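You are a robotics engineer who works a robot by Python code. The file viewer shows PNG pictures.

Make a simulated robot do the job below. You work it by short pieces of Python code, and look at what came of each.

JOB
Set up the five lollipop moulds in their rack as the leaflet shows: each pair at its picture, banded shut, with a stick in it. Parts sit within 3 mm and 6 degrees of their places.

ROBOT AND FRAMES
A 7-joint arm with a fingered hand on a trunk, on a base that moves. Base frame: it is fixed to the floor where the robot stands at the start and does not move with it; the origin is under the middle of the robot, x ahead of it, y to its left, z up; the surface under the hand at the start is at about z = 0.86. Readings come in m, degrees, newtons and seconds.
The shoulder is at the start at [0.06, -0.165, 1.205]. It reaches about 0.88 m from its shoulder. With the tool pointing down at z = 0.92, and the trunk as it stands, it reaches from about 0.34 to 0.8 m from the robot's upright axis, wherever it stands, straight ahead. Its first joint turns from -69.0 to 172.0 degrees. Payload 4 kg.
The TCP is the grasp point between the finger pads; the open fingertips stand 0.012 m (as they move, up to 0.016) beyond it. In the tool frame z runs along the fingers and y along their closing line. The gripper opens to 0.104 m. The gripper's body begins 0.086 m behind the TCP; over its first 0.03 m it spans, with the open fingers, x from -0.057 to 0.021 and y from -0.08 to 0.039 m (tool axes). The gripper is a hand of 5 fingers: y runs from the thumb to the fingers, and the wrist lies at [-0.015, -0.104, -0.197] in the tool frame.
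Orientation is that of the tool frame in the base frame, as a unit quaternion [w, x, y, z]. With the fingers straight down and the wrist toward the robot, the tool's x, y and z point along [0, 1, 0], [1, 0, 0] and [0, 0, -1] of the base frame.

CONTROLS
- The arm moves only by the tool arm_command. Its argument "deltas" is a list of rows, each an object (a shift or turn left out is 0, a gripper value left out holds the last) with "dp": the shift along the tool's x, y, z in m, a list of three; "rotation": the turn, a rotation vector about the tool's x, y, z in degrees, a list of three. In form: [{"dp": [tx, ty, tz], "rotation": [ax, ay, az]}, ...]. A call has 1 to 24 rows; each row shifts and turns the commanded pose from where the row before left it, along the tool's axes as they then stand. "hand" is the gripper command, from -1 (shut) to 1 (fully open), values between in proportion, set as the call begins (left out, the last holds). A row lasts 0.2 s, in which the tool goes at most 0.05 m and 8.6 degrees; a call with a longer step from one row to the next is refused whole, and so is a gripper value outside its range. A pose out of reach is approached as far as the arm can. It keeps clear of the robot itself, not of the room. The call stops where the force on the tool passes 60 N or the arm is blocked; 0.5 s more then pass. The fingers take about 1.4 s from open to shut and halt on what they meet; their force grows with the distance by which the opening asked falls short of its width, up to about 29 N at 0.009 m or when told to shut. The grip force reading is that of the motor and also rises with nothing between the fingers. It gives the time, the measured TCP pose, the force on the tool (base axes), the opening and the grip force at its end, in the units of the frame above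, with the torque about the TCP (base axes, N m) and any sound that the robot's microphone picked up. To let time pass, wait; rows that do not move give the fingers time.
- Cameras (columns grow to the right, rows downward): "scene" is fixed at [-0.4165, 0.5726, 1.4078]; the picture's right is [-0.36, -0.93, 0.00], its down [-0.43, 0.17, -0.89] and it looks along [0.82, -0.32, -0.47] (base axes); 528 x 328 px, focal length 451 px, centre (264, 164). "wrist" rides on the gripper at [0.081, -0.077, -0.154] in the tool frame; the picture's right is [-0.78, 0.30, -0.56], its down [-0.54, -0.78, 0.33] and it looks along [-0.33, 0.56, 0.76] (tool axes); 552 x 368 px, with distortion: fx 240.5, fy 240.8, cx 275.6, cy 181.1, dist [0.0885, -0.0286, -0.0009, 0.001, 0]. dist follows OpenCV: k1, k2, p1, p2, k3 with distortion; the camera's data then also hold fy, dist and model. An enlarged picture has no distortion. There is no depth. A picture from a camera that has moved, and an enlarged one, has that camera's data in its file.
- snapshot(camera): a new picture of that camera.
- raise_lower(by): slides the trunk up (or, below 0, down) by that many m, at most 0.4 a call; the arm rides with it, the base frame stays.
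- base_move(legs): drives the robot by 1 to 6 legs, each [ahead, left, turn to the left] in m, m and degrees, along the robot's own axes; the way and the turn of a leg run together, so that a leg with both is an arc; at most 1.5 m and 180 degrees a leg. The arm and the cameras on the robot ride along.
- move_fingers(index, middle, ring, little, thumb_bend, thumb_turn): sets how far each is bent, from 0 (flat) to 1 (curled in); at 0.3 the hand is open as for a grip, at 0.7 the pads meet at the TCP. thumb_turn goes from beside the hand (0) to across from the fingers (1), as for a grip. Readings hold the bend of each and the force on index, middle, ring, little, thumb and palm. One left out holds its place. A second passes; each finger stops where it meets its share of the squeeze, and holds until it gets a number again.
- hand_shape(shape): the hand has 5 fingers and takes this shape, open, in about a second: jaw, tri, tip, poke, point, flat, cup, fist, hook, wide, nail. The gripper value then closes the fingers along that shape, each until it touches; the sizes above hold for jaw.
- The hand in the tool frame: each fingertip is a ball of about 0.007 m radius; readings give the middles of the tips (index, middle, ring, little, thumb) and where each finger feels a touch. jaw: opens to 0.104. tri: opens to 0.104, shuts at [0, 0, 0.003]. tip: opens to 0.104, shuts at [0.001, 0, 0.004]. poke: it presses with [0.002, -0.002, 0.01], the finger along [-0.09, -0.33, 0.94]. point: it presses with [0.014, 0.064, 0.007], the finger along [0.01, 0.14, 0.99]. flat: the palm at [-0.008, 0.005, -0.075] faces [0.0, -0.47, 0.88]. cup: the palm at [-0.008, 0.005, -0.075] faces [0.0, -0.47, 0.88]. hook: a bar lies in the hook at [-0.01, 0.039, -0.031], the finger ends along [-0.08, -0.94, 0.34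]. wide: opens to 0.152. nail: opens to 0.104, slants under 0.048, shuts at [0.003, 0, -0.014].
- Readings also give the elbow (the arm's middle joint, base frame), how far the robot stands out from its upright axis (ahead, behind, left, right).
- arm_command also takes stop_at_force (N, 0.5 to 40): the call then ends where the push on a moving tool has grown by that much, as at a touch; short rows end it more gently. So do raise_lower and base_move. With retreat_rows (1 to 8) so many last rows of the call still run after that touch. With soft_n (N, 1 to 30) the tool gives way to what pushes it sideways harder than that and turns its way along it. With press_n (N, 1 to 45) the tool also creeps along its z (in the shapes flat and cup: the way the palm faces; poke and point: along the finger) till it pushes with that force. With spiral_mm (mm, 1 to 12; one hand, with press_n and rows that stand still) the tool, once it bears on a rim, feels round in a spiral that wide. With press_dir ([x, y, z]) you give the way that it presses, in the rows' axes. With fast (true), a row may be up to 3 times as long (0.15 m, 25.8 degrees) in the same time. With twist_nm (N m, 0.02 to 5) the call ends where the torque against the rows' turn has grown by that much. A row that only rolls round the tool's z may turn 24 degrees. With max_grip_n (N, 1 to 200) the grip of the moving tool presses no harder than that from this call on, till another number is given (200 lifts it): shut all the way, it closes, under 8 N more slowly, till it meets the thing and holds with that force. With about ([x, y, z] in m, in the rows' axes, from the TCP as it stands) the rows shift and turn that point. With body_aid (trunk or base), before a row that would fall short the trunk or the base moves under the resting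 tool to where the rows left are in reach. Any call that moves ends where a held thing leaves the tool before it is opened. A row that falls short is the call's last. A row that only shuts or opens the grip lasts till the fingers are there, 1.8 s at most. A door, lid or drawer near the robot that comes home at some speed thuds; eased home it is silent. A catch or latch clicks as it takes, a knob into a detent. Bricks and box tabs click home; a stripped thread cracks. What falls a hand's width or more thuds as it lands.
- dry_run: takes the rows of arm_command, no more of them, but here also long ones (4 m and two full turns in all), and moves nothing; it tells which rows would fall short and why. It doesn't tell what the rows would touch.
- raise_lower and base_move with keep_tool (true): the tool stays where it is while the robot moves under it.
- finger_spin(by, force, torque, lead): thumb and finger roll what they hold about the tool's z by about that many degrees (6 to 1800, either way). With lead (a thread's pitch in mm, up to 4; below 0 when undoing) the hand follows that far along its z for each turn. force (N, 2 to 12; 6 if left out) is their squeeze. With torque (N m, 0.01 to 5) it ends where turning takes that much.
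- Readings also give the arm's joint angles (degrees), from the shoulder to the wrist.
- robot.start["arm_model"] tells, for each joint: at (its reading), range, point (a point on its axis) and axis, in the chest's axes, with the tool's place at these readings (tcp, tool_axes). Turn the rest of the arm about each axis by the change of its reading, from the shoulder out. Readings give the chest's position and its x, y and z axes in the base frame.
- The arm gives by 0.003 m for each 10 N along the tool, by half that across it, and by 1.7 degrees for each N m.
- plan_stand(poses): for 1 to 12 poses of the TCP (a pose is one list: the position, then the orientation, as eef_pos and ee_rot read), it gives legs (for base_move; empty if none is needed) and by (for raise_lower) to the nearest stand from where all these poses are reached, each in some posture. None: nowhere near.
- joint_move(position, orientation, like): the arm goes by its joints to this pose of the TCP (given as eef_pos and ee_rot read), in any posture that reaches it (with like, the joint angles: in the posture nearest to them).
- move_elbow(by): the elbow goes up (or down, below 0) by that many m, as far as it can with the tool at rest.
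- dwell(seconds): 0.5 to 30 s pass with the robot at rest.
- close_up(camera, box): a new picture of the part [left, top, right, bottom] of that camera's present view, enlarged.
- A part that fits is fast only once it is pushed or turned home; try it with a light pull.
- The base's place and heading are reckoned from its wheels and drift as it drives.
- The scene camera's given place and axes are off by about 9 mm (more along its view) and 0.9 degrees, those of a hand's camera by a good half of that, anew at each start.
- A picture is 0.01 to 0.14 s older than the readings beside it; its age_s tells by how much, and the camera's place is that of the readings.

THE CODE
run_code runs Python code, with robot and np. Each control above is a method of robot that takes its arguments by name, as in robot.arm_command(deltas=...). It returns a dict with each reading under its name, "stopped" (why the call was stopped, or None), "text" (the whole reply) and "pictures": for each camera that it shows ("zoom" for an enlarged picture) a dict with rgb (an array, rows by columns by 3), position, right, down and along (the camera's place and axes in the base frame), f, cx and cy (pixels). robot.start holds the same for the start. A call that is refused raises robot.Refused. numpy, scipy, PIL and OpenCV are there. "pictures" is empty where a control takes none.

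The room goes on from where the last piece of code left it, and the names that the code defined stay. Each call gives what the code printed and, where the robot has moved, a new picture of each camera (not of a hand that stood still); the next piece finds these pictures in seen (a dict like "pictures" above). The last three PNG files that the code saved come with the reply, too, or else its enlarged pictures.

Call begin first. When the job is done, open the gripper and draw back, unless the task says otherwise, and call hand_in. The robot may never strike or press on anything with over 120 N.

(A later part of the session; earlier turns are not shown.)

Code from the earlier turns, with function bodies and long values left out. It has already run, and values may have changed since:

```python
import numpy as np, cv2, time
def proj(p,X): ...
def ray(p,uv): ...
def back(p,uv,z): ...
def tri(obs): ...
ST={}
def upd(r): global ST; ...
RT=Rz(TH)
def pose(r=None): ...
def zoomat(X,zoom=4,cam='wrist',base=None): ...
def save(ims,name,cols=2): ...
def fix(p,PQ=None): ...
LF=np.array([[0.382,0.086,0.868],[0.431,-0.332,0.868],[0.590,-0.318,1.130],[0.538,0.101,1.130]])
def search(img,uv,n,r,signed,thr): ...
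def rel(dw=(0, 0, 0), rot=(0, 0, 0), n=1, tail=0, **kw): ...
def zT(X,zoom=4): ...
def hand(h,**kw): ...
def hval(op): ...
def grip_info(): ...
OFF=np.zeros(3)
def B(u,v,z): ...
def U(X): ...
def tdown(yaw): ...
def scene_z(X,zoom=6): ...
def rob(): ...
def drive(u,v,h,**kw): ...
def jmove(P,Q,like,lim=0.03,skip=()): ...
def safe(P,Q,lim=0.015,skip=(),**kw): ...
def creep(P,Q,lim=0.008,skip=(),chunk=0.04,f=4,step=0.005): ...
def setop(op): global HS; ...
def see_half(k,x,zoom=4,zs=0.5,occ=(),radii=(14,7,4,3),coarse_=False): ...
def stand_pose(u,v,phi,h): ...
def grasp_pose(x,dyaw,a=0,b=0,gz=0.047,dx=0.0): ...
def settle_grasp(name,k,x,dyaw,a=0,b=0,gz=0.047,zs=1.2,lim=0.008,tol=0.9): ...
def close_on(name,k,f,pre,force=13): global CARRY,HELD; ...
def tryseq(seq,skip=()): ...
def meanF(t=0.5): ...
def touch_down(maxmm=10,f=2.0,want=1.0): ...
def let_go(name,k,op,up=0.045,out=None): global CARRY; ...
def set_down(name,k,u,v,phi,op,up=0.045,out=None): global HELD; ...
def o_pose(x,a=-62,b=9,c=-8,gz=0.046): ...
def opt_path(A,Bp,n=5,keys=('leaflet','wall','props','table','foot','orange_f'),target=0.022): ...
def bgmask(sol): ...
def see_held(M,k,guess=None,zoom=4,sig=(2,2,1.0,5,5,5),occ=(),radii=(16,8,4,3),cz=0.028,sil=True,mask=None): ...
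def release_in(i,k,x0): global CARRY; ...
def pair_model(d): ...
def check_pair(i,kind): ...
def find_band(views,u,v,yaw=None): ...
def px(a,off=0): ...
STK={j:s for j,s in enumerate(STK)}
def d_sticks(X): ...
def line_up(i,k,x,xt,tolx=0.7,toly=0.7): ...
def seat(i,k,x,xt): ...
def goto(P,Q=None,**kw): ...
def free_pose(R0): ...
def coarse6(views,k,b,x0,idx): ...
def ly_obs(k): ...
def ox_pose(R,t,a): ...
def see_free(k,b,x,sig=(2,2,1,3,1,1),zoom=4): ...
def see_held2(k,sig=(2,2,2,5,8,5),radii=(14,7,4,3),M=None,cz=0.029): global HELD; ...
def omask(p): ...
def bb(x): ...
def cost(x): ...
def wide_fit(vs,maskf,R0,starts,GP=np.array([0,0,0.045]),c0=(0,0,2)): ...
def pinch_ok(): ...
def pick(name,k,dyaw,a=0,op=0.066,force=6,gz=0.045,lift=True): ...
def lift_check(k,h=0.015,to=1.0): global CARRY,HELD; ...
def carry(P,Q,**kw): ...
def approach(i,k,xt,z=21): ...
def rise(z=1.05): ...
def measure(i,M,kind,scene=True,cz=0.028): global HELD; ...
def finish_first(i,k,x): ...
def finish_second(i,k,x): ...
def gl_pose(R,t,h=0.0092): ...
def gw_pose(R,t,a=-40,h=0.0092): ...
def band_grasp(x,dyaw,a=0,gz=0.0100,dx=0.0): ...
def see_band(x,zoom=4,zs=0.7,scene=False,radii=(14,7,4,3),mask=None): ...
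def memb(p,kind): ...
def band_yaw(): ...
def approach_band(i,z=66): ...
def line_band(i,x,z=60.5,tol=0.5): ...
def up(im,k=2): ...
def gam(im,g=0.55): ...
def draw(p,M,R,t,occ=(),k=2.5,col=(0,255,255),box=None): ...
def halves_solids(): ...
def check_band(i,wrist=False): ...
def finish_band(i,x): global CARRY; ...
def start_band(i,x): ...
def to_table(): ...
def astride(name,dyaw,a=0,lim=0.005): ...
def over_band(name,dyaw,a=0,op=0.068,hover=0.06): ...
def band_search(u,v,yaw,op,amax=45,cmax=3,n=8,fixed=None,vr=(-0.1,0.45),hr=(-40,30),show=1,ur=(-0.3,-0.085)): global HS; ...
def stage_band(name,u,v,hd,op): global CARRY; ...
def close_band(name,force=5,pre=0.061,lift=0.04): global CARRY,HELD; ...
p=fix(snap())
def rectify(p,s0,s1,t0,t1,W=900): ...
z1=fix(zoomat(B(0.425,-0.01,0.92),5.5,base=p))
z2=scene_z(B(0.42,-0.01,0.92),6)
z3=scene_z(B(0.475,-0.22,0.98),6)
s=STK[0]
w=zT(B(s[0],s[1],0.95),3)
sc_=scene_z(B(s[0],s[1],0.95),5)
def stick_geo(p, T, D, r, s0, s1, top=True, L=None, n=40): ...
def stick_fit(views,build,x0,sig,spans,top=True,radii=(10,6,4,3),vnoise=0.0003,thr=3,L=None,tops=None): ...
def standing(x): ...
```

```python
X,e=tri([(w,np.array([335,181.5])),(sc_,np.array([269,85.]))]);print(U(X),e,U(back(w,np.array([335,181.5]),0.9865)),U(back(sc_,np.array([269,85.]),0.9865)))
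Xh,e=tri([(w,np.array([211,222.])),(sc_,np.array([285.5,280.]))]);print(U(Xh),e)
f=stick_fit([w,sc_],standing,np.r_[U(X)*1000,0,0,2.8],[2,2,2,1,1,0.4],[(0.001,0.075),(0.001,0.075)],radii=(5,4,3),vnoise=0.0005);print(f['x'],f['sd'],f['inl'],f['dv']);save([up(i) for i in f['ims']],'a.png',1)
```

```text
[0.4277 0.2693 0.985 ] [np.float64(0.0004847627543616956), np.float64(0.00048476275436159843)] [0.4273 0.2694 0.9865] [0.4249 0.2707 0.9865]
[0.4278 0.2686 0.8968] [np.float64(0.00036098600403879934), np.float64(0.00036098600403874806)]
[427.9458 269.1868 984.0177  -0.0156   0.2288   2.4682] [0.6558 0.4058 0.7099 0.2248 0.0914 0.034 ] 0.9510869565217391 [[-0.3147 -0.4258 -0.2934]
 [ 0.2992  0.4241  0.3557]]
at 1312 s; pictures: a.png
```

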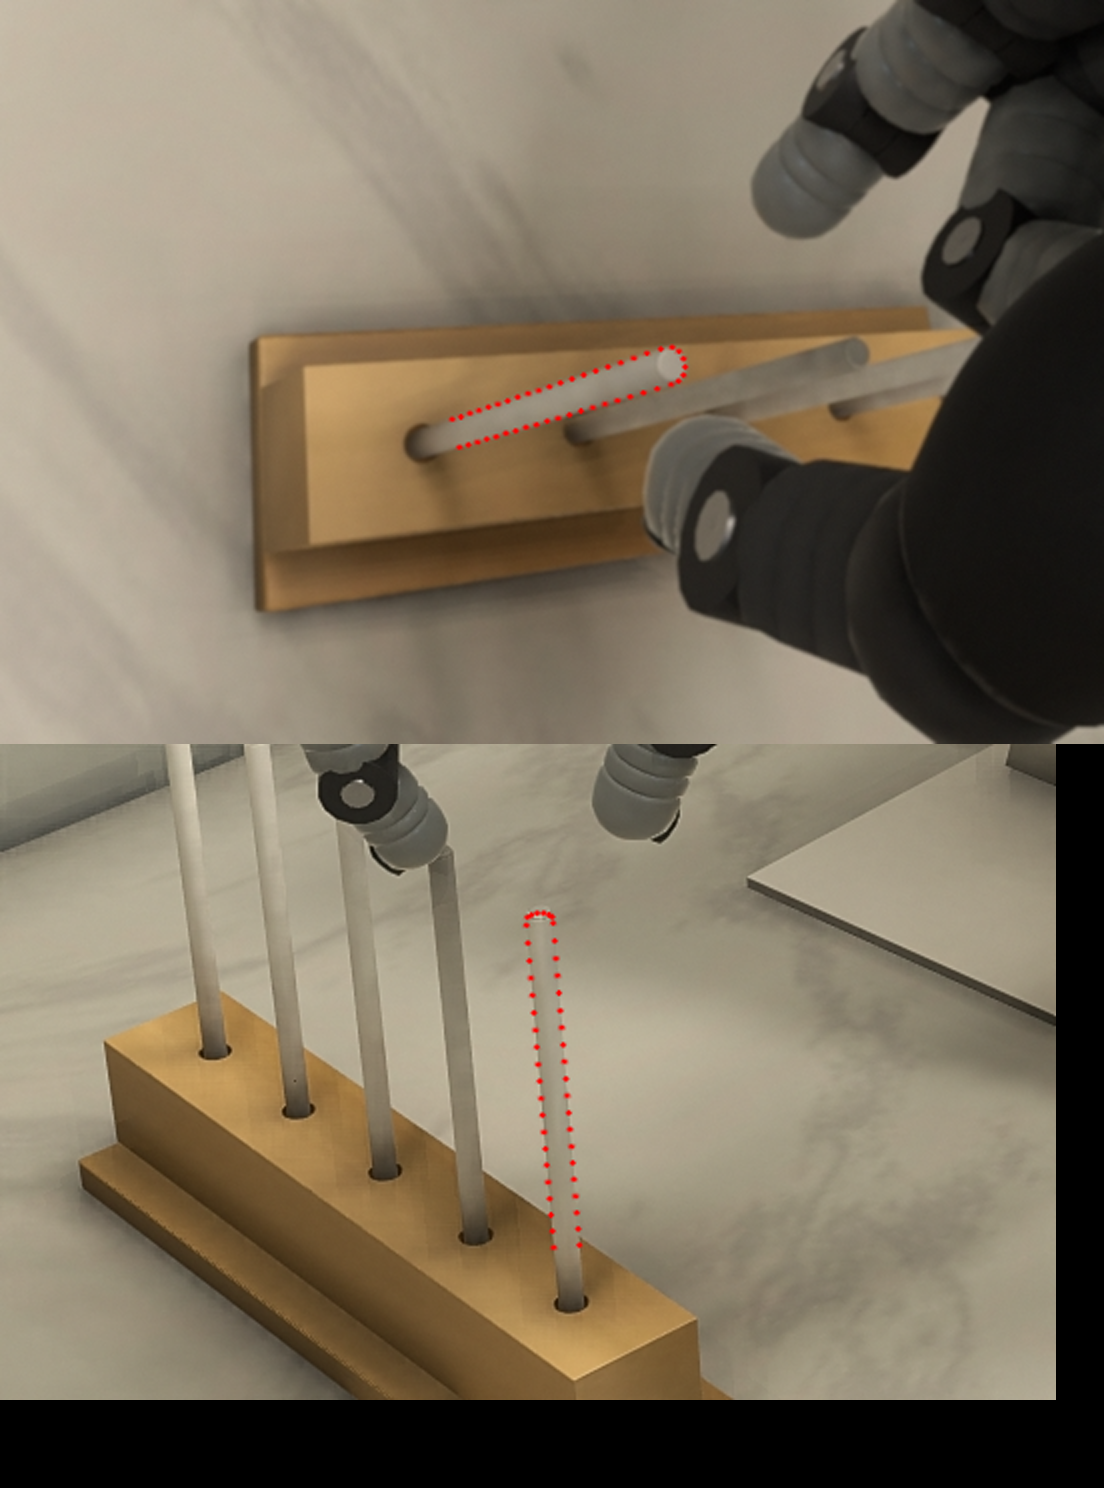

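```python
STK={j:np.array([s[0],s[1]-0.003,0.985]) for j,s in STK.items()}
def see_stick(x,scene=True,radii=(10,6,4,3),span=(0.001,0.075),zoom=3.5,top=True):
    C=B(x[0]/1000,x[1]/1000,0.955);vs=[zT(C,zoom)]+([scene_z(C,6)] if scene else [])
    f=stick_fit(vs,standing,np.r_[x[:2],985.,0,0,2.48],[2.5,2.5,0.8,0.7,0.7,0.03],[span]*len(vs),radii=radii,vnoise=0.0004,top=top);f['vs']=vs
    # where the wrist camera alone puts it
    T=f['T']-f['dv'][0]/1000;P,Q=pose();G=T+f['D']*0.011;tips=np.array(ST['fingertips'])[[0,4]]
    f['e']=(Q.T@(G-P)-[0,0,0.003])*1000;f['G']=G
    print(' stick',f['x'].round(1),'inl %.2f'%f['inl'],'grip point in tool',f['e'].round(1),'tips',(tips*1000).round(1).tolist());return f
x=f['x'].copy();Q=tdown(60)
creep(B(x[0]/1000,x[1]/1000,0.977),Q,skip=('sticks',),f=2,lim=0.01)
setop(0.016)
f=see_stick(x);save(f['ims'],'a.png')
```

```text
crept to [0.4286 0.2705 0.9756] q [75.4, 13.7, -83.7, 65.7, 82.4, -50.0, -11.0] {}
 stick [426.7 269.7 985.7   0.1   0.1   2.5] inl 0.98 grip point in tool [ 1.5 -1.1 -1.9] tips [[1.1, 12.5, 3.6], [-0.4, -16.0, 3.6]]
at 1315 s; pictures: scene, wrist, a.png
```

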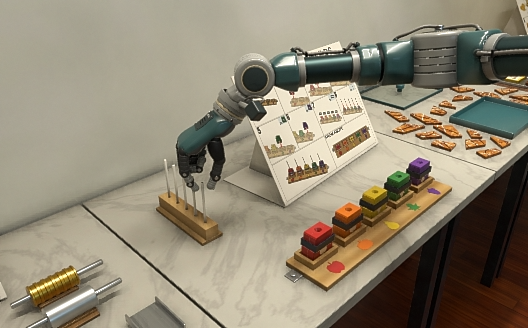

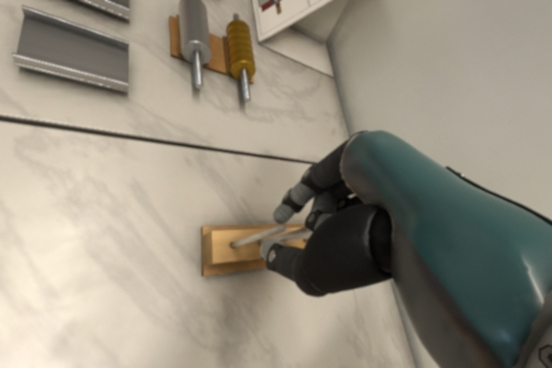

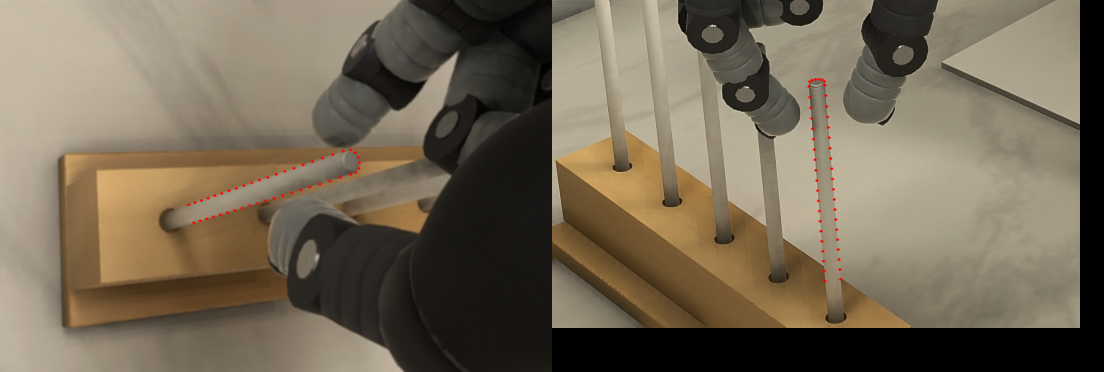

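```python
def centre_stick(f,tol=0.6):
    for it in range(4):
        e=f['e']-[0.1,-0.6,0]
        if abs(e[0])<tol and abs(e[1])<1.0: break
        rel(pose()[1]@np.r_[e[:2],0]/1000,n=2,tail=2);f=see_stick(f['x'],radii=(6,4,3))
    return f
f=centre_stick(f)
hand(-1,max_grip_n=5);grip_info();print(ST.get('touch'))
C=f['G'];save([zT(C,5)['rgb'],scene_z(C,6)['rgb']],'a.png')
```

```text
stick [426.  270.  985.8   0.1   0.    2.5] inl 0.95 grip point in tool [ 0.8 -1.4 -1.3] tips [[1.2, 13.5, 4.5], [-0.4, -16.0, 3.6]]
 stick [425.5 270.2 985.9   0.1   0.1   2.5] inl 0.95 grip point in tool [ 0.8 -1.  -0.5] tips [[1.2, 13.5, 4.5], [-0.4, -16.0, 3.6]]
 stick [425.4 270.3 985.    0.1   0.1   2.5] inl 0.93 grip point in tool [ 0.6 -1.1  0.3] tips [[1.2, 13.5, 4.5], [-0.4, -16.0, 3.6]]
 open 0.0033 grip 2.7 ff [0.1, 0.0, 0.0, 0.1, 0.0, 0.0] tips [[1.5, 5.5, 3.0], [-8.7, -3.6, -49.2], [0.2, -6.2, 1.5]] F [0.0, -0.4, -0.5]
None
at 1319 s; pictures: scene, wrist, a.png
```

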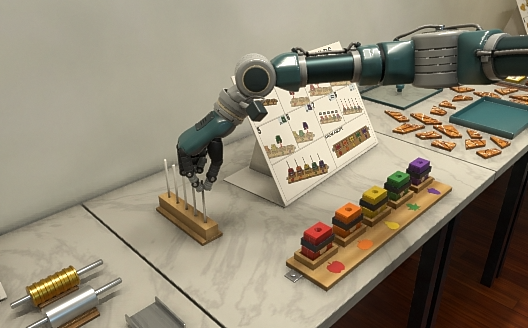

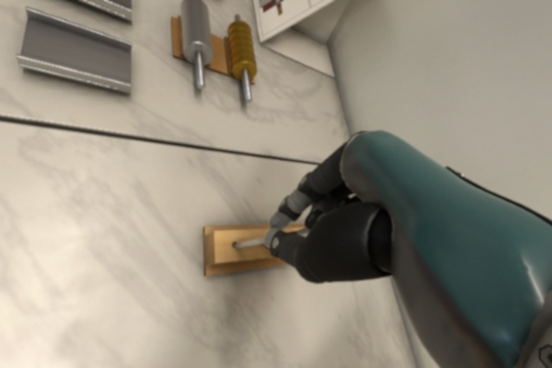

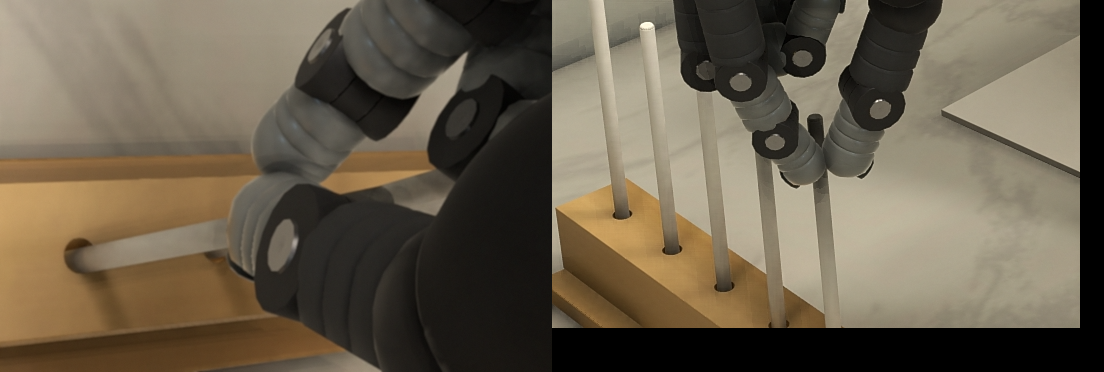

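```python
def tip_ov(p,k=2,r=0.0065,extra=()):
    P,Q=pose();im=up(gam(p['rgb'],0.7),k)
    for t in np.array(ST['fingertips'])[[0,4]]:
        X=P+Q@t;uv=(proj(p,X)+0.5)*k-0.5;rad=r*p['f']/np.linalg.norm(X-p['position'])*k
        e1=np.cross(X-p['position'],[0,0,1]);e1/=np.linalg.norm(e1);e2=np.cross(X-p['position'],e1);e2/=np.linalg.norm(e2);a=np.linspace(0,2*np.pi,36)
        for q in (proj(p,X+r*(np.cos(a)[:,None]*e1+np.sin(a)[:,None]*e2))+0.5)*k-0.5: cv2.circle(im,(int(q[0]*8),int(q[1]*8)),8,(0,255,255),-1,cv2.LINE_AA,3)
    for X in extra:
        q=(proj(p,X)+0.5)*k-0.5;cv2.circle(im,(int(q[0]*8),int(q[1]*8)),10,(255,0,0),-1,cv2.LINE_AA,3)
    return im
P,Q=pose();ax=[P+Q@np.array([0.001,0,z]) for z in np.arange(-0.01,0.08,0.005)]
w=zT(P+Q@[0,0,0.02],5);s=scene_z(P+Q@[0,0,0.02],6)
save([tip_ov(w,extra=ax),tip_ov(s,extra=ax)],'a.png',1)
g=stick_fit([w,s],standing,[429,268,985,1.5,-1,2.48],[3,3,1,2,2,0.03],[(0.04,0.08),(0.025,0.06)],top=False,radii=(14,8,4,3));G=g['T']+g['D']*0.011;print(g['x'],g['inl'],Q.T@(G-P)*1000);save(g['ims'],'b.png')
```

```text
[432.2444 265.9179 984.9656   4.2591  -2.379    2.4482] 1.0 [-6.5639 -1.5698  3.1779]
at 1319 s; pictures: a.png, b.png
```

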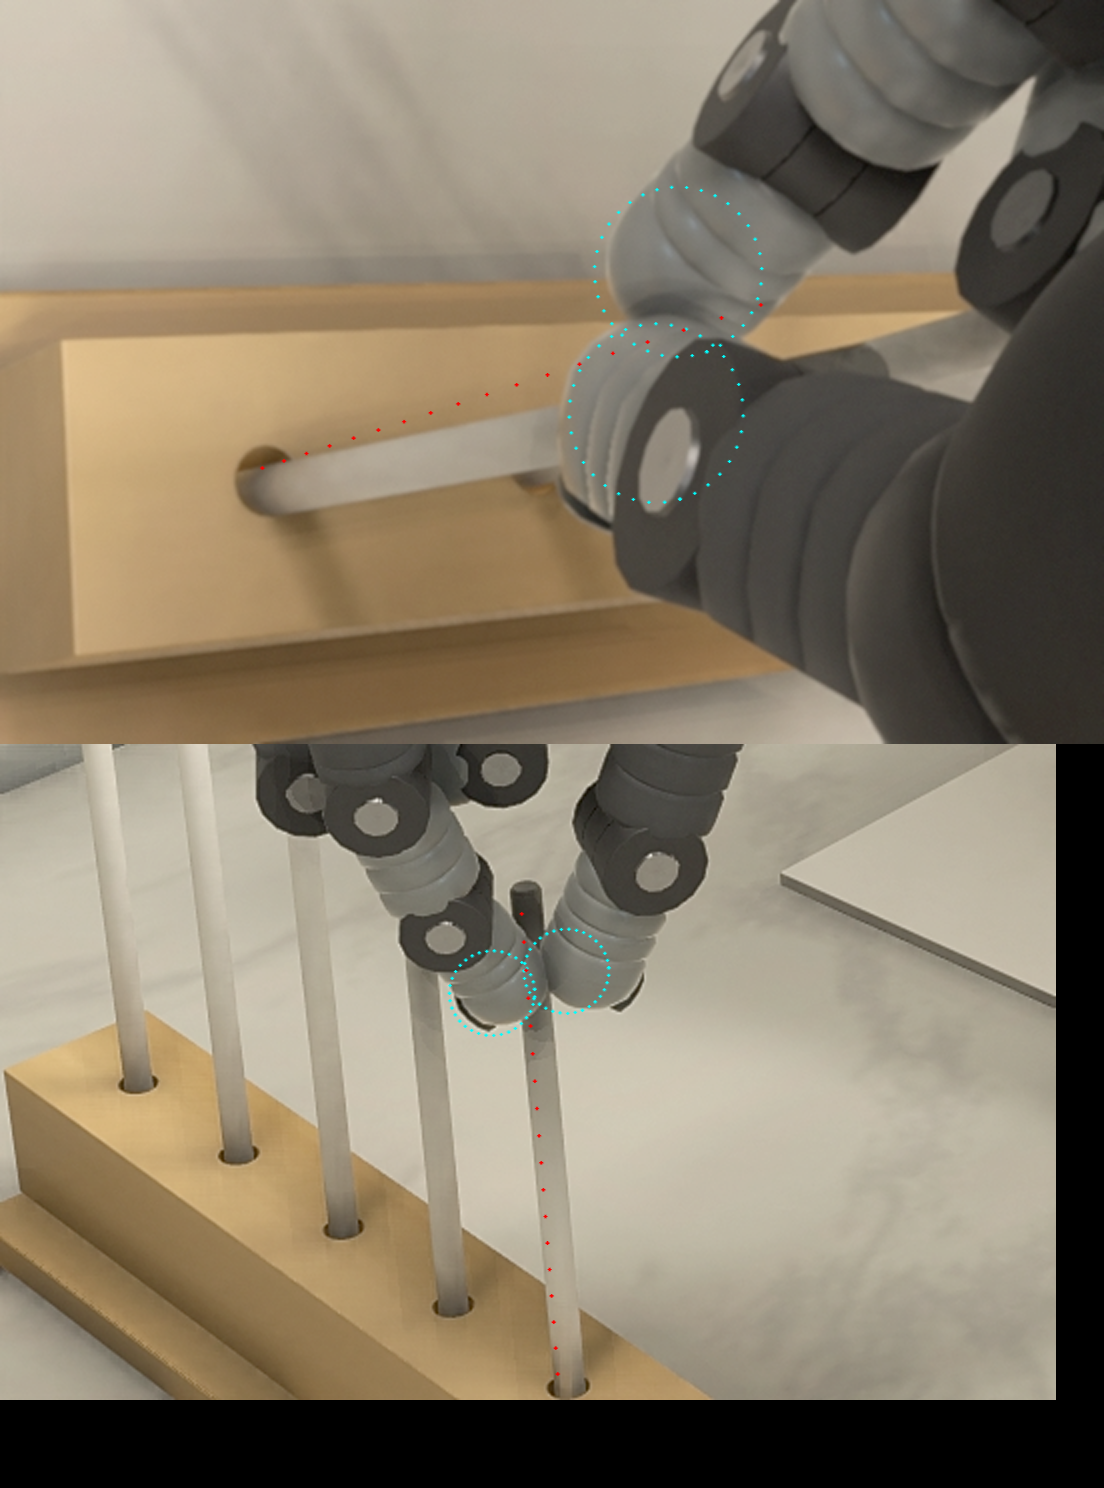

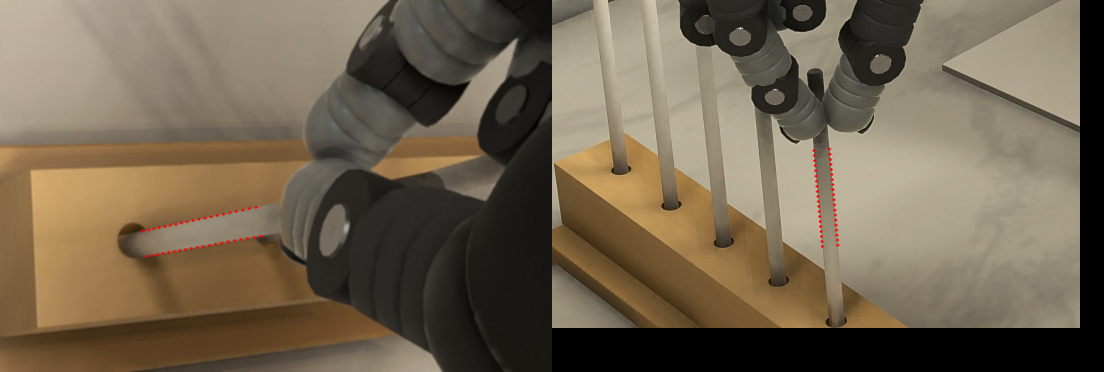

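```python
setop(0.018);upd(robot.dwell(seconds=1.0));grip_info()
P,Q=pose();ax=[P+Q@np.array([0.001,0,z]) for z in np.arange(-0.01,0.08,0.005)]
w=zT(P+Q@[0,0,0.02],4.5);s=scene_z(P+Q@[0,0,0.02],6)
save([tip_ov(w,extra=ax),tip_ov(s,extra=ax)],'a.png',1)
```

```text
open 0.0179 grip 0.1 ff [0.0, 0.0, 0.1, 0.1, 0.1, 0.1] tips [[1.0, 14.7, 4.3], [-8.6, -2.7, -47.1], [-0.2, -16.9, 3.3]] F [-1.3, 0.5, -0.2]
at 1321 s; pictures: scene, wrist, a.png
```

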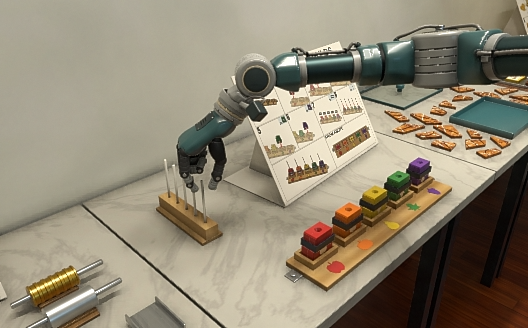

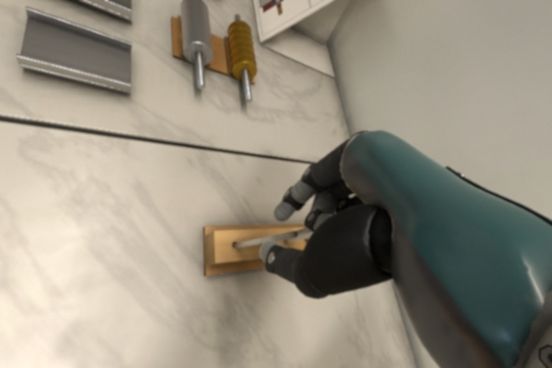

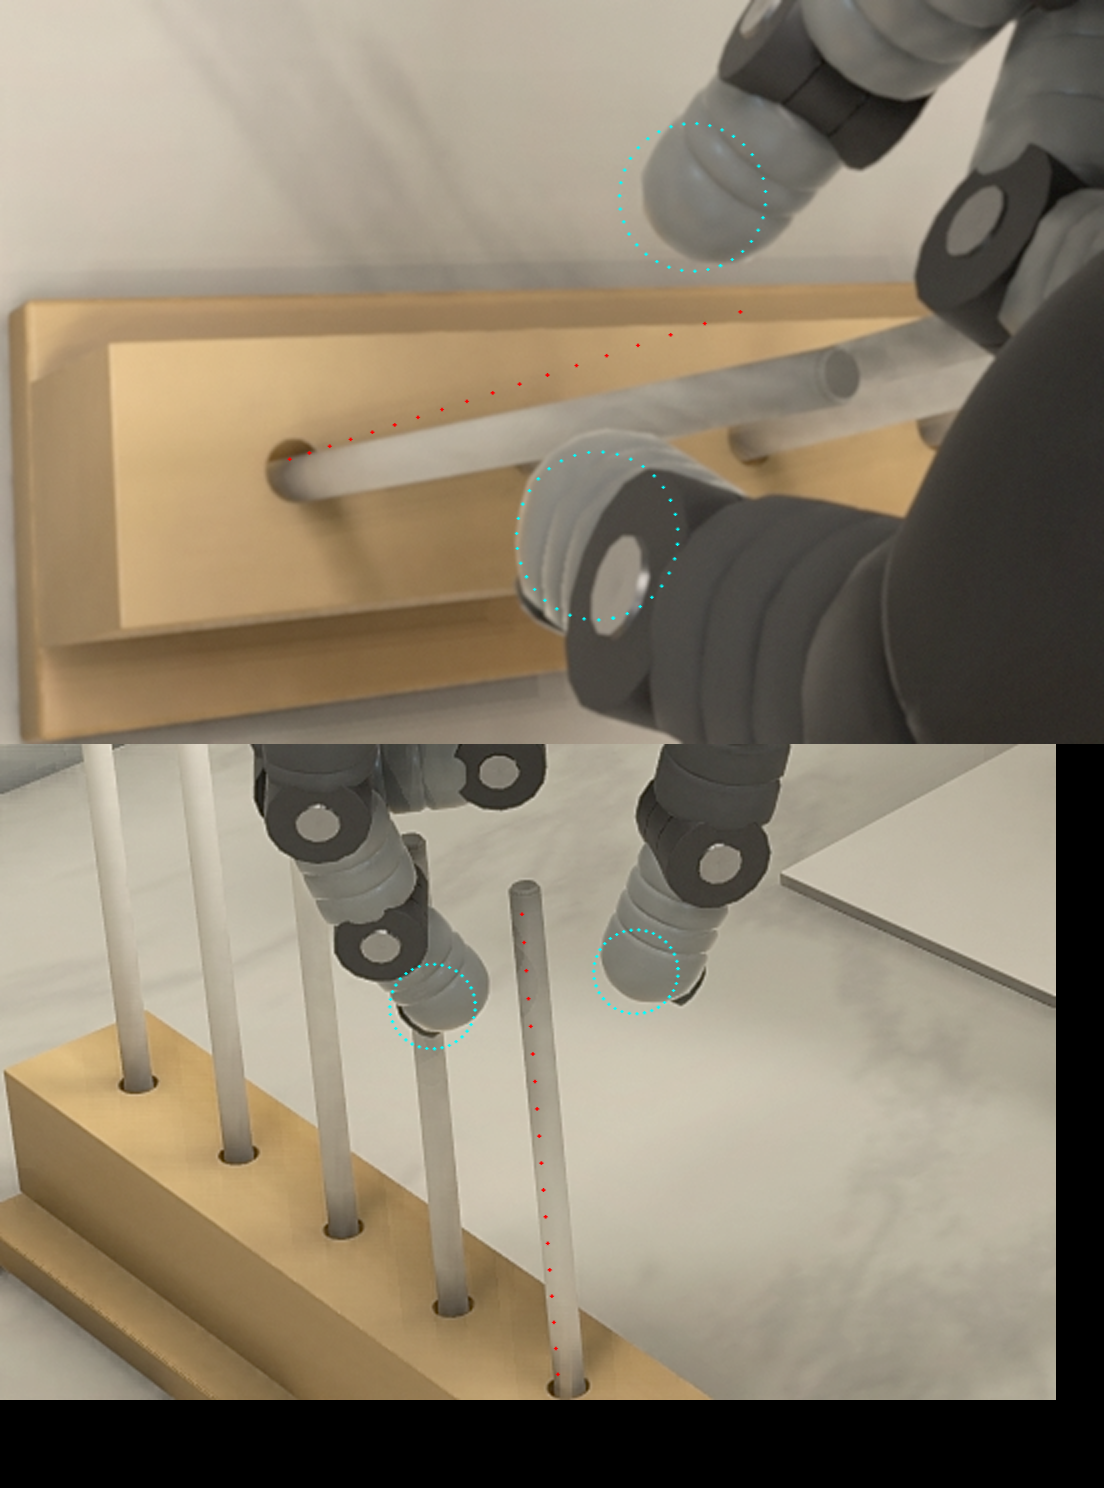

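```python
def ball2d(p,X,r,a0,a1,radii=(14,8,4,3)):
    img=memb(p,None);c=proj(p,X);e1=np.cross(X-p['position'],[0,0,1]);e1/=np.linalg.norm(e1);R=np.linalg.norm(proj(p,X+r*e1)-c)
    a=np.radians(np.linspace(a0,a1,30));n=np.c_[np.cos(a),np.sin(a)]
    for rad in radii:
        off,ok=search(img,c+R*n,n,rad,False,4);cc=max(0.7,rad/4);d=np.zeros(2)
        for it in range(10):
            e=off-n@d;w=ok/(1+(e/cc)**2);d=np.linalg.solve(n.T@(n*w[:,None])+0.01*np.eye(2),n.T@(w*off))
        c=c+d
    return c,R,float((ok&(np.abs(off-n@d)<1.2)).mean()),c+R*n
def nom_tips():
    T=np.array(ST['fingertips'])[[0,4]];h=(T[0,1]-T[1,1])/2;return np.array([[0.0007,h-0.0008,0.0036],[0.0001,-h-0.0008,0.003]])
SOFF=np.zeros(3)
def scene_on_tips(C):
    global SOFF
    s=scene_z(C,6);P,Q=pose();T=nom_tips()@Q.T+P;q=dict(s);q['position']=s['position']+SOFF;out=[];pts=[]
    li=int(proj(q,T[0])[0]>proj(q,T[1])[0])
    for j,(X,r) in enumerate(zip(T,(0.0062,0.007))):
        c,R,inl,pp=ball2d(q,X,r,*((-25,95) if j==li else (85,205)));out.append(((c-proj(q,X))/R*r,inl));pts.append(pp)
    w=np.array([o[1]**2 for o in out])+1e-3;d=(np.array([o[0] for o in out])*w[:,None]).sum(0)/w.sum()
    al=T.mean(0)-q['position'];al/=np.linalg.norm(al);uv=proj(q,T.mean(0));ex=ray(q,uv+[1,0])-ray(q,uv);ey=ray(q,uv+[0,1])-ray(q,uv);ex/=np.linalg.norm(ex);ey/=np.linalg.norm(ey)
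    SOFF=SOFF-d[0]*ex-d[1]*ey;q['position']=s['position']+SOFF;q['pts']=np.vstack(pts)
    print(' scene on tips',[((o[0]*1000).round(1),round(o[1],2)) for o in out],(SOFF*1000).round(1));return q
def see_stick(x,radii=(10,6,4,3),spans=((0.001,0.075),(0.001,0.06)),tops=(True,True),st=1.0):
    P,Q=pose();C=P+Q@[0,0,0.022];vs=[zT(C,4),scene_on_tips(C)]
    f=stick_fit(vs,standing,np.r_[x[:5],2.48],[2.5,2.5,2,st,st,0.03],spans,radii=radii,vnoise=0.0002,tops=list(tops));f['vs']=vs
    for a in vs[1]['pts'][::2]: cv2.circle(f['ims'][1],(int(round(a[0]*8)),int(round(a[1]*8))),6,(0,255,255),-1,cv2.LINE_AA,3)
    T=Q.T@(f['T']-P);D=Q.T@f['D'];s=(0.0033-T[2])/D[2];f['e']=np.r_[(T+s*D)[:2],s]*1000;f['Dt']=D;f['Tt']=T;f['G']=f['T']+s*f['D']
    print(' stick',f['x'].round(1),'inl %.2f'%f['inl'],'x,y at the tips, depth',f['e'].round(1),'tilt in tool',np.degrees(D[:2]).round(1));return f
f=see_stick(np.array([434,266,984,4.3,-2.4]),radii=(12,6,4,3));save([up(i) for i in f['ims']],'a.png',1)
```

```text
scene on tips [(array([ 2.7, -2.2]), 1.0), (array([ 2. , -2.4]), 1.0)] [-0.5  2.7 -1.8]
 stick [436.2 266.5 983.    4.6  -2.4   2.5] inl 0.92 x,y at the tips, depth [-9.9  0.9  9.1] tilt in tool [ 5.  -0.3]
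at 1321 s; pictures: a.png
```

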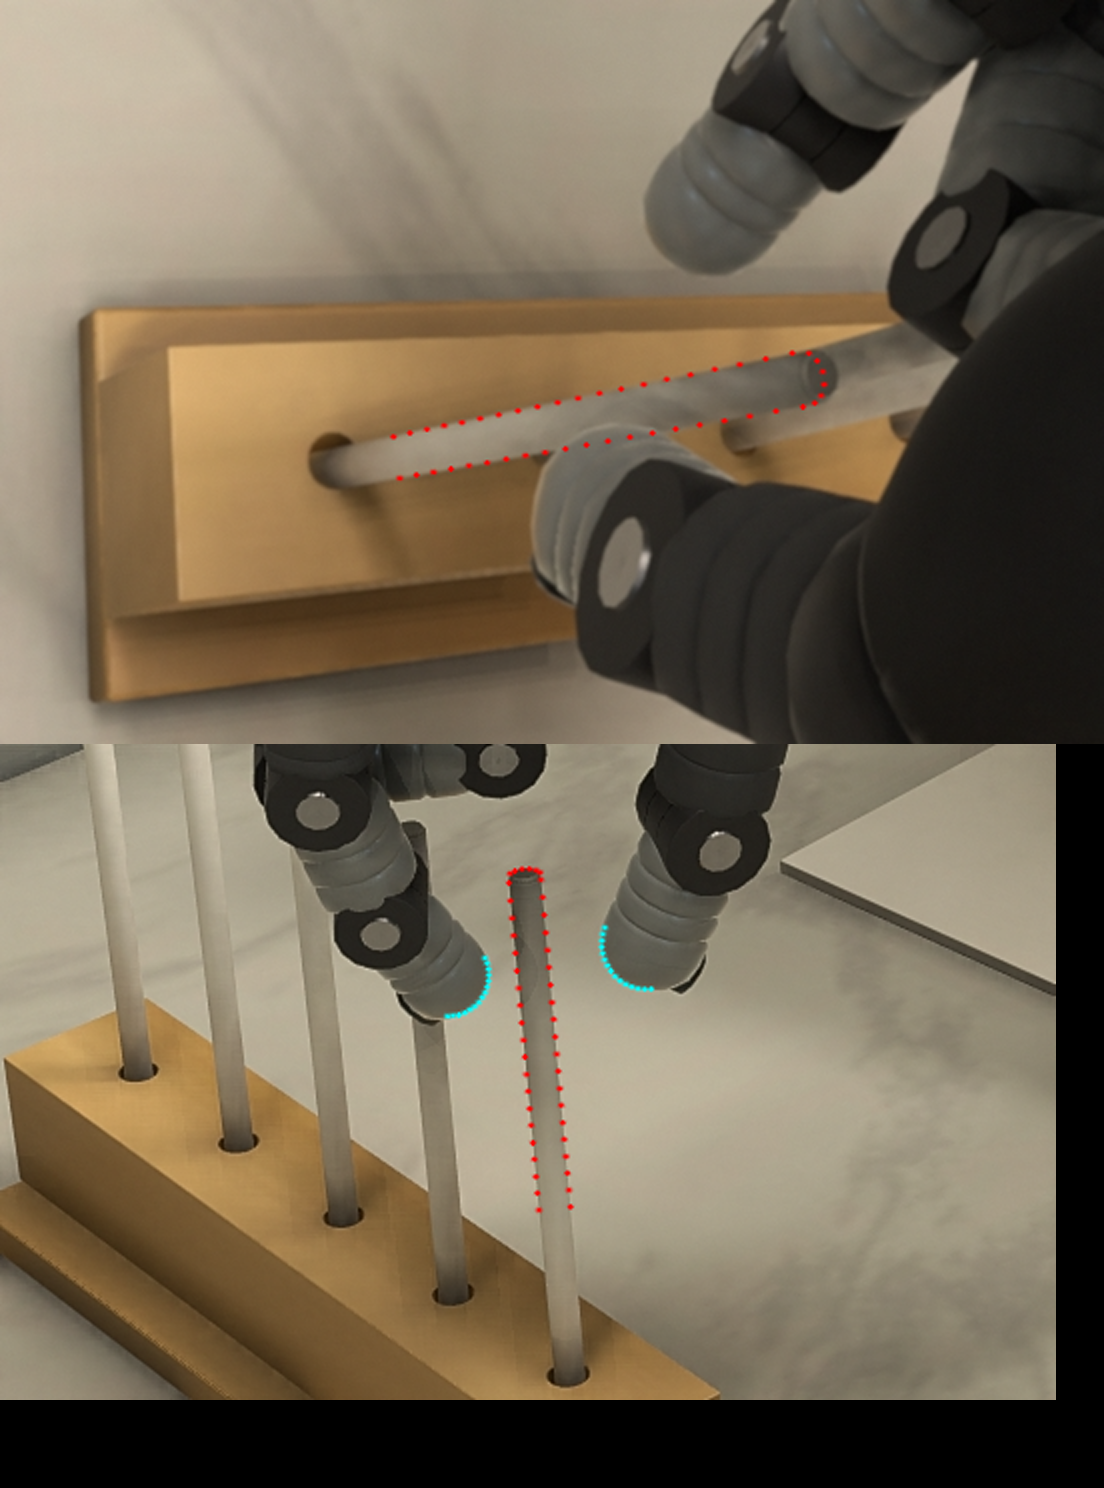

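```python
def centre_stick(f,tol=0.45,depth=11.5,n=6):
    for it in range(n):
        e=f['e']-[0.4,-0.8,depth];tl=np.degrees(f['Dt'][:2])
        if abs(e[0])<tol and abs(e[1])<1.2 and abs(e[2])<2.5 and np.abs(tl).max()<1.2: return f
        P,Q=pose();d=np.r_[e[0],e[1]*(abs(e[1])>0.6),-e[2]*(abs(e[2])>1.5)]/1000;tl=tl*(np.abs(tl)>0.6)
        rel(Q@d,Q@np.array([-tl[1],tl[0],0]),n=int(max(2,np.linalg.norm(d)/0.003)),tail=2,stop_at_force=2)
        f=see_stick(f['x'],radii=(9,5,4,3))
    print(' not centred');return f
f=centre_stick(f);save([up(i) for i in f['ims']],'a.png',1)
```

```text
scene on tips [(array([-0.3,  0.5]), 1.0), (array([-1.1,  0.4]), 1.0)] [-0.5  1.9 -1.5]
 stick [436.4 265.4 981.4   4.5  -2.4   2.5] inl 0.90 x,y at the tips, depth [-0.1 -0.2 10.3] tilt in tool [ 0.3 -0.3]
 scene on tips [(array([0.1, 0.1]), 1.0), (array([-0.7, -0. ]), 1.0)] [-0.5  1.7 -1.5]
 stick [436.5 265.1 981.1   4.6  -2.4   2.5] inl 0.90 x,y at the tips, depth [ 0.2 -0.9 10. ] tilt in tool [ 0.4 -0.3]
at 1324 s; pictures: scene, wrist, a.png
```

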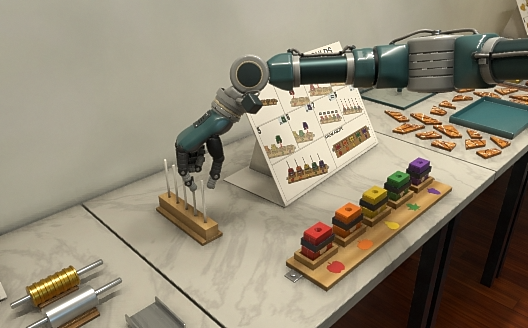

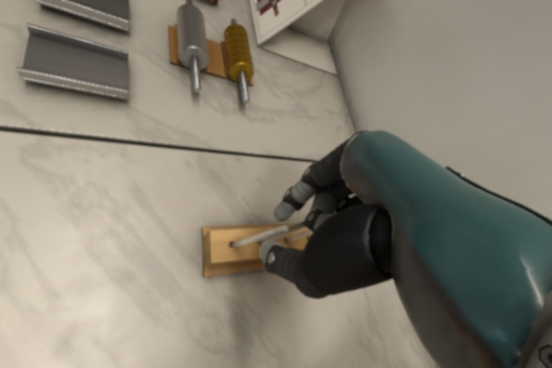

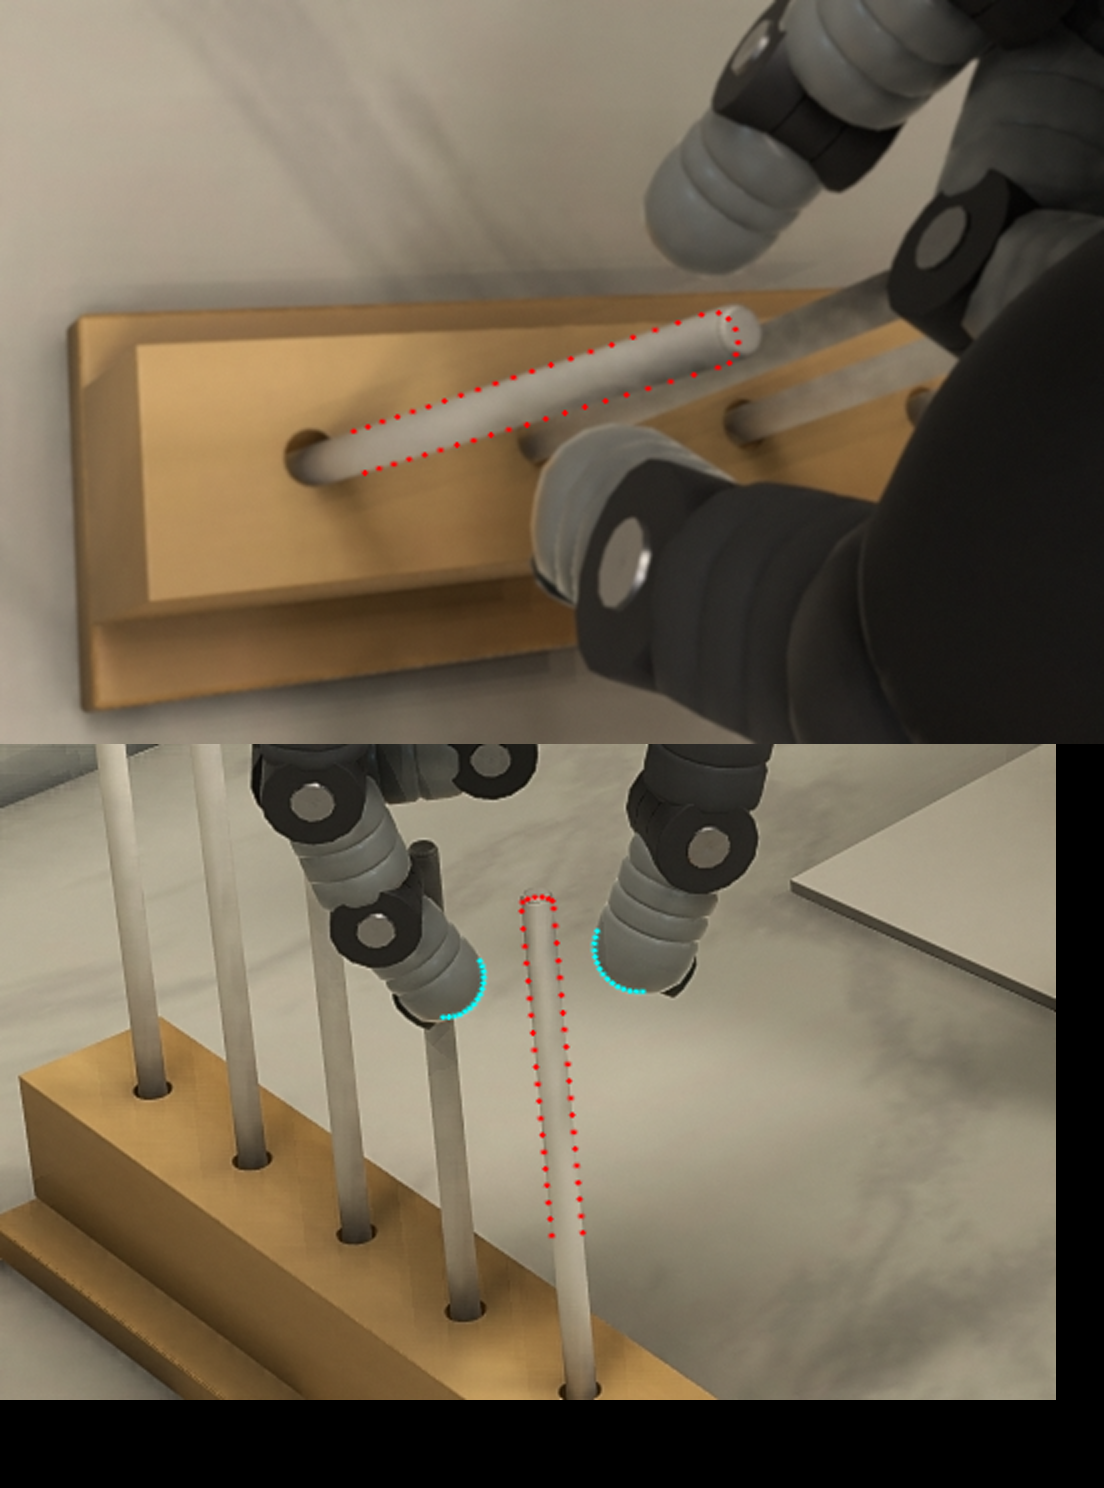

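```python
ims=[]
for op in(0.0100,0.0067,0.0034):
    hand(hval(op),max_grip_n=5);upd(robot.dwell(seconds=0.5));grip_info();print('   ',ST.get('touch'))
    P,Q=pose();C=P+Q@[0,0,0.015];ims+=[zT(C,5)['rgb'],scene_z(C,6)['rgb']]
save(ims,'a.png')
```

```text
open 0.0111 grip 0.1 ff [0.1, 0.0, 0.1, 0.0, 0.1, 0.1] tips [[1.6, 11.8, 3.8], [-8.9, -3.9, -47.1], [0.3, -13.6, 3.1]] F [-0.3, -0.4, 0.0]
    None
 open 0.007 grip 3.1 ff [2.5, 0.1, 0.0, 0.0, 2.6, 0.0] tips [[2.1, 8.1, 3.2], [-8.5, -2.9, -55.6], [0.2, -8.5, 1.1]] F [-0.3, 0.3, -0.9]
    [[0.0007, 0.0035, 0.0026], None, None, None, [0.0009, -0.0022, 0.0019]]
 open 0.0063 grip 4.8 ff [3.6, 0.1, 0.0, 0.0, 3.7, 0.1] tips [[0.7, 8.1, 2.8], [-8.9, -3.8, -56.3], [0.1, -8.3, 2.7]] F [-0.8, 0.6, 0.1]
    [[0.0003, 0.0036, 0.0034], None, None, None, [0.0008, -0.0016, 0.0023]]
at 1328 s; pictures: scene, wrist, a.png
```

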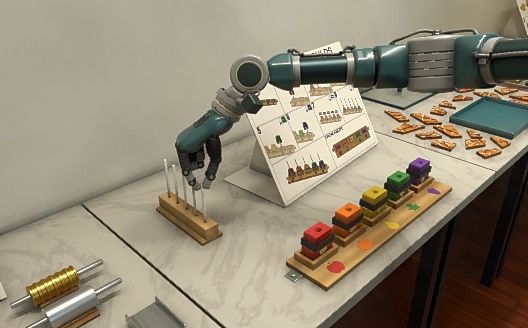

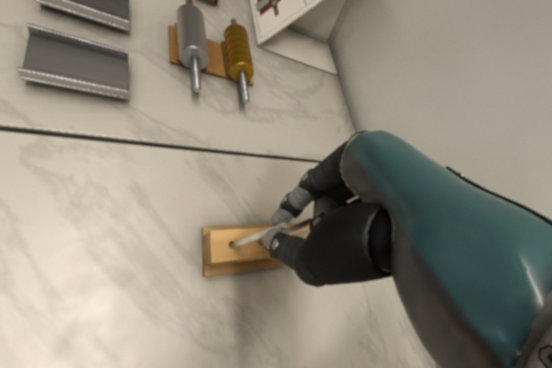

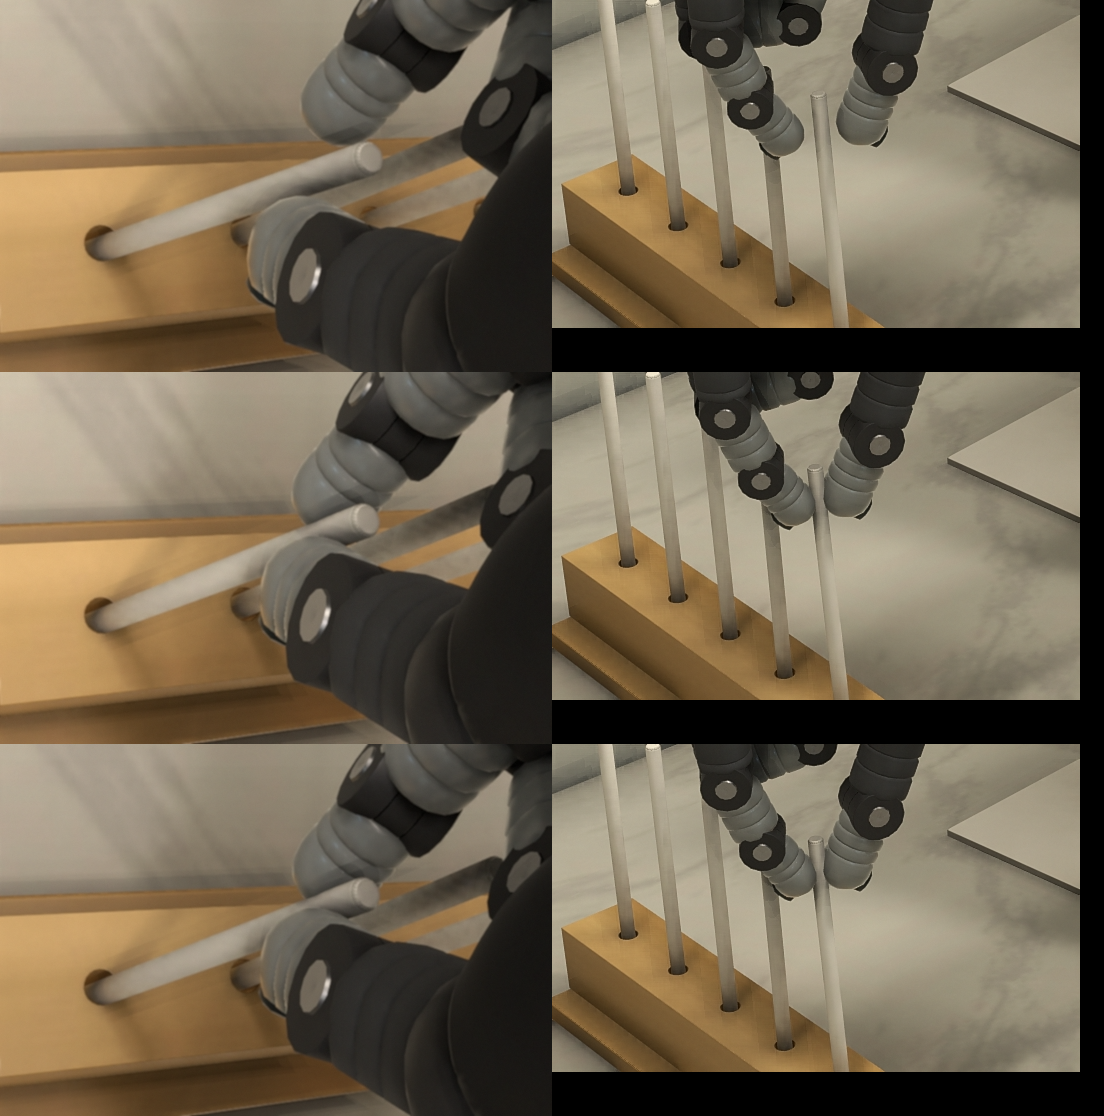

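```python
def pinched():
    ff=ST['finger forces']
    if min(ff[0],ff[4])<1.5: raise RuntimeError('stick not pinched %s'%ff)
upd(robot.dwell(seconds=5));grip_info();print(ST.get('touch'));pinched()
P,Q=pose();C=P+Q@[0,0,0.015];ims=[zT(C,5)['rgb'],scene_z(C,6)['rgb']]
r=rel(-Q[:,2]*0.02,n=8,stop_at_force=2.5);print(meanF());grip_info();pinched()
r=rel(-Q[:,2]*0.035,n=8,stop_at_force=2.5);grip_info();print(ST.get('touch'));pinched()
P,Q=pose();C=P+Q@[0,0,0.05];ims+=[zT(C,4)['rgb'],scene_z(C,4.5)['rgb']];save(ims,'a.png')
```

```text
open 0.0063 grip 5.3 ff [3.5, 0.0, 0.0, 0.1, 3.6, 0.0] tips [[0.7, 8.1, 2.8], [-8.9, -3.8, -56.3], [0.1, -8.3, 2.7]] F [0.1, 0.2, -0.8]
[[0.0013, 0.0038, 0.0033], None, None, None, [0.0014, -0.0021, 0.0018]]
[-0.1795 -0.1208 -0.01  ]
 open 0.0063 grip 5.2 ff [3.6, 0.0, 0.0, 0.0, 3.5, 0.1] tips [[0.7, 8.1, 2.8], [-8.9, -3.8, -56.3], [0.1, -8.3, 2.7]] F [0.1, 0.0, -0.9]
 open 0.0058 grip 5.3 ff [3.2, 0.1, 0.1, 0.0, 3.3, 0.0] tips [[0.5, 6.4, 2.5], [-8.9, -3.8, -56.3], [-0.2, -9.2, 2.6]] F [0.3, -0.1, -0.5]
[[0.0019, 0.0014, 0.0027], None, None, None, [0.0013, -0.0029, 0.003]]
at 1338 s; pictures: scene, wrist, a.png
```

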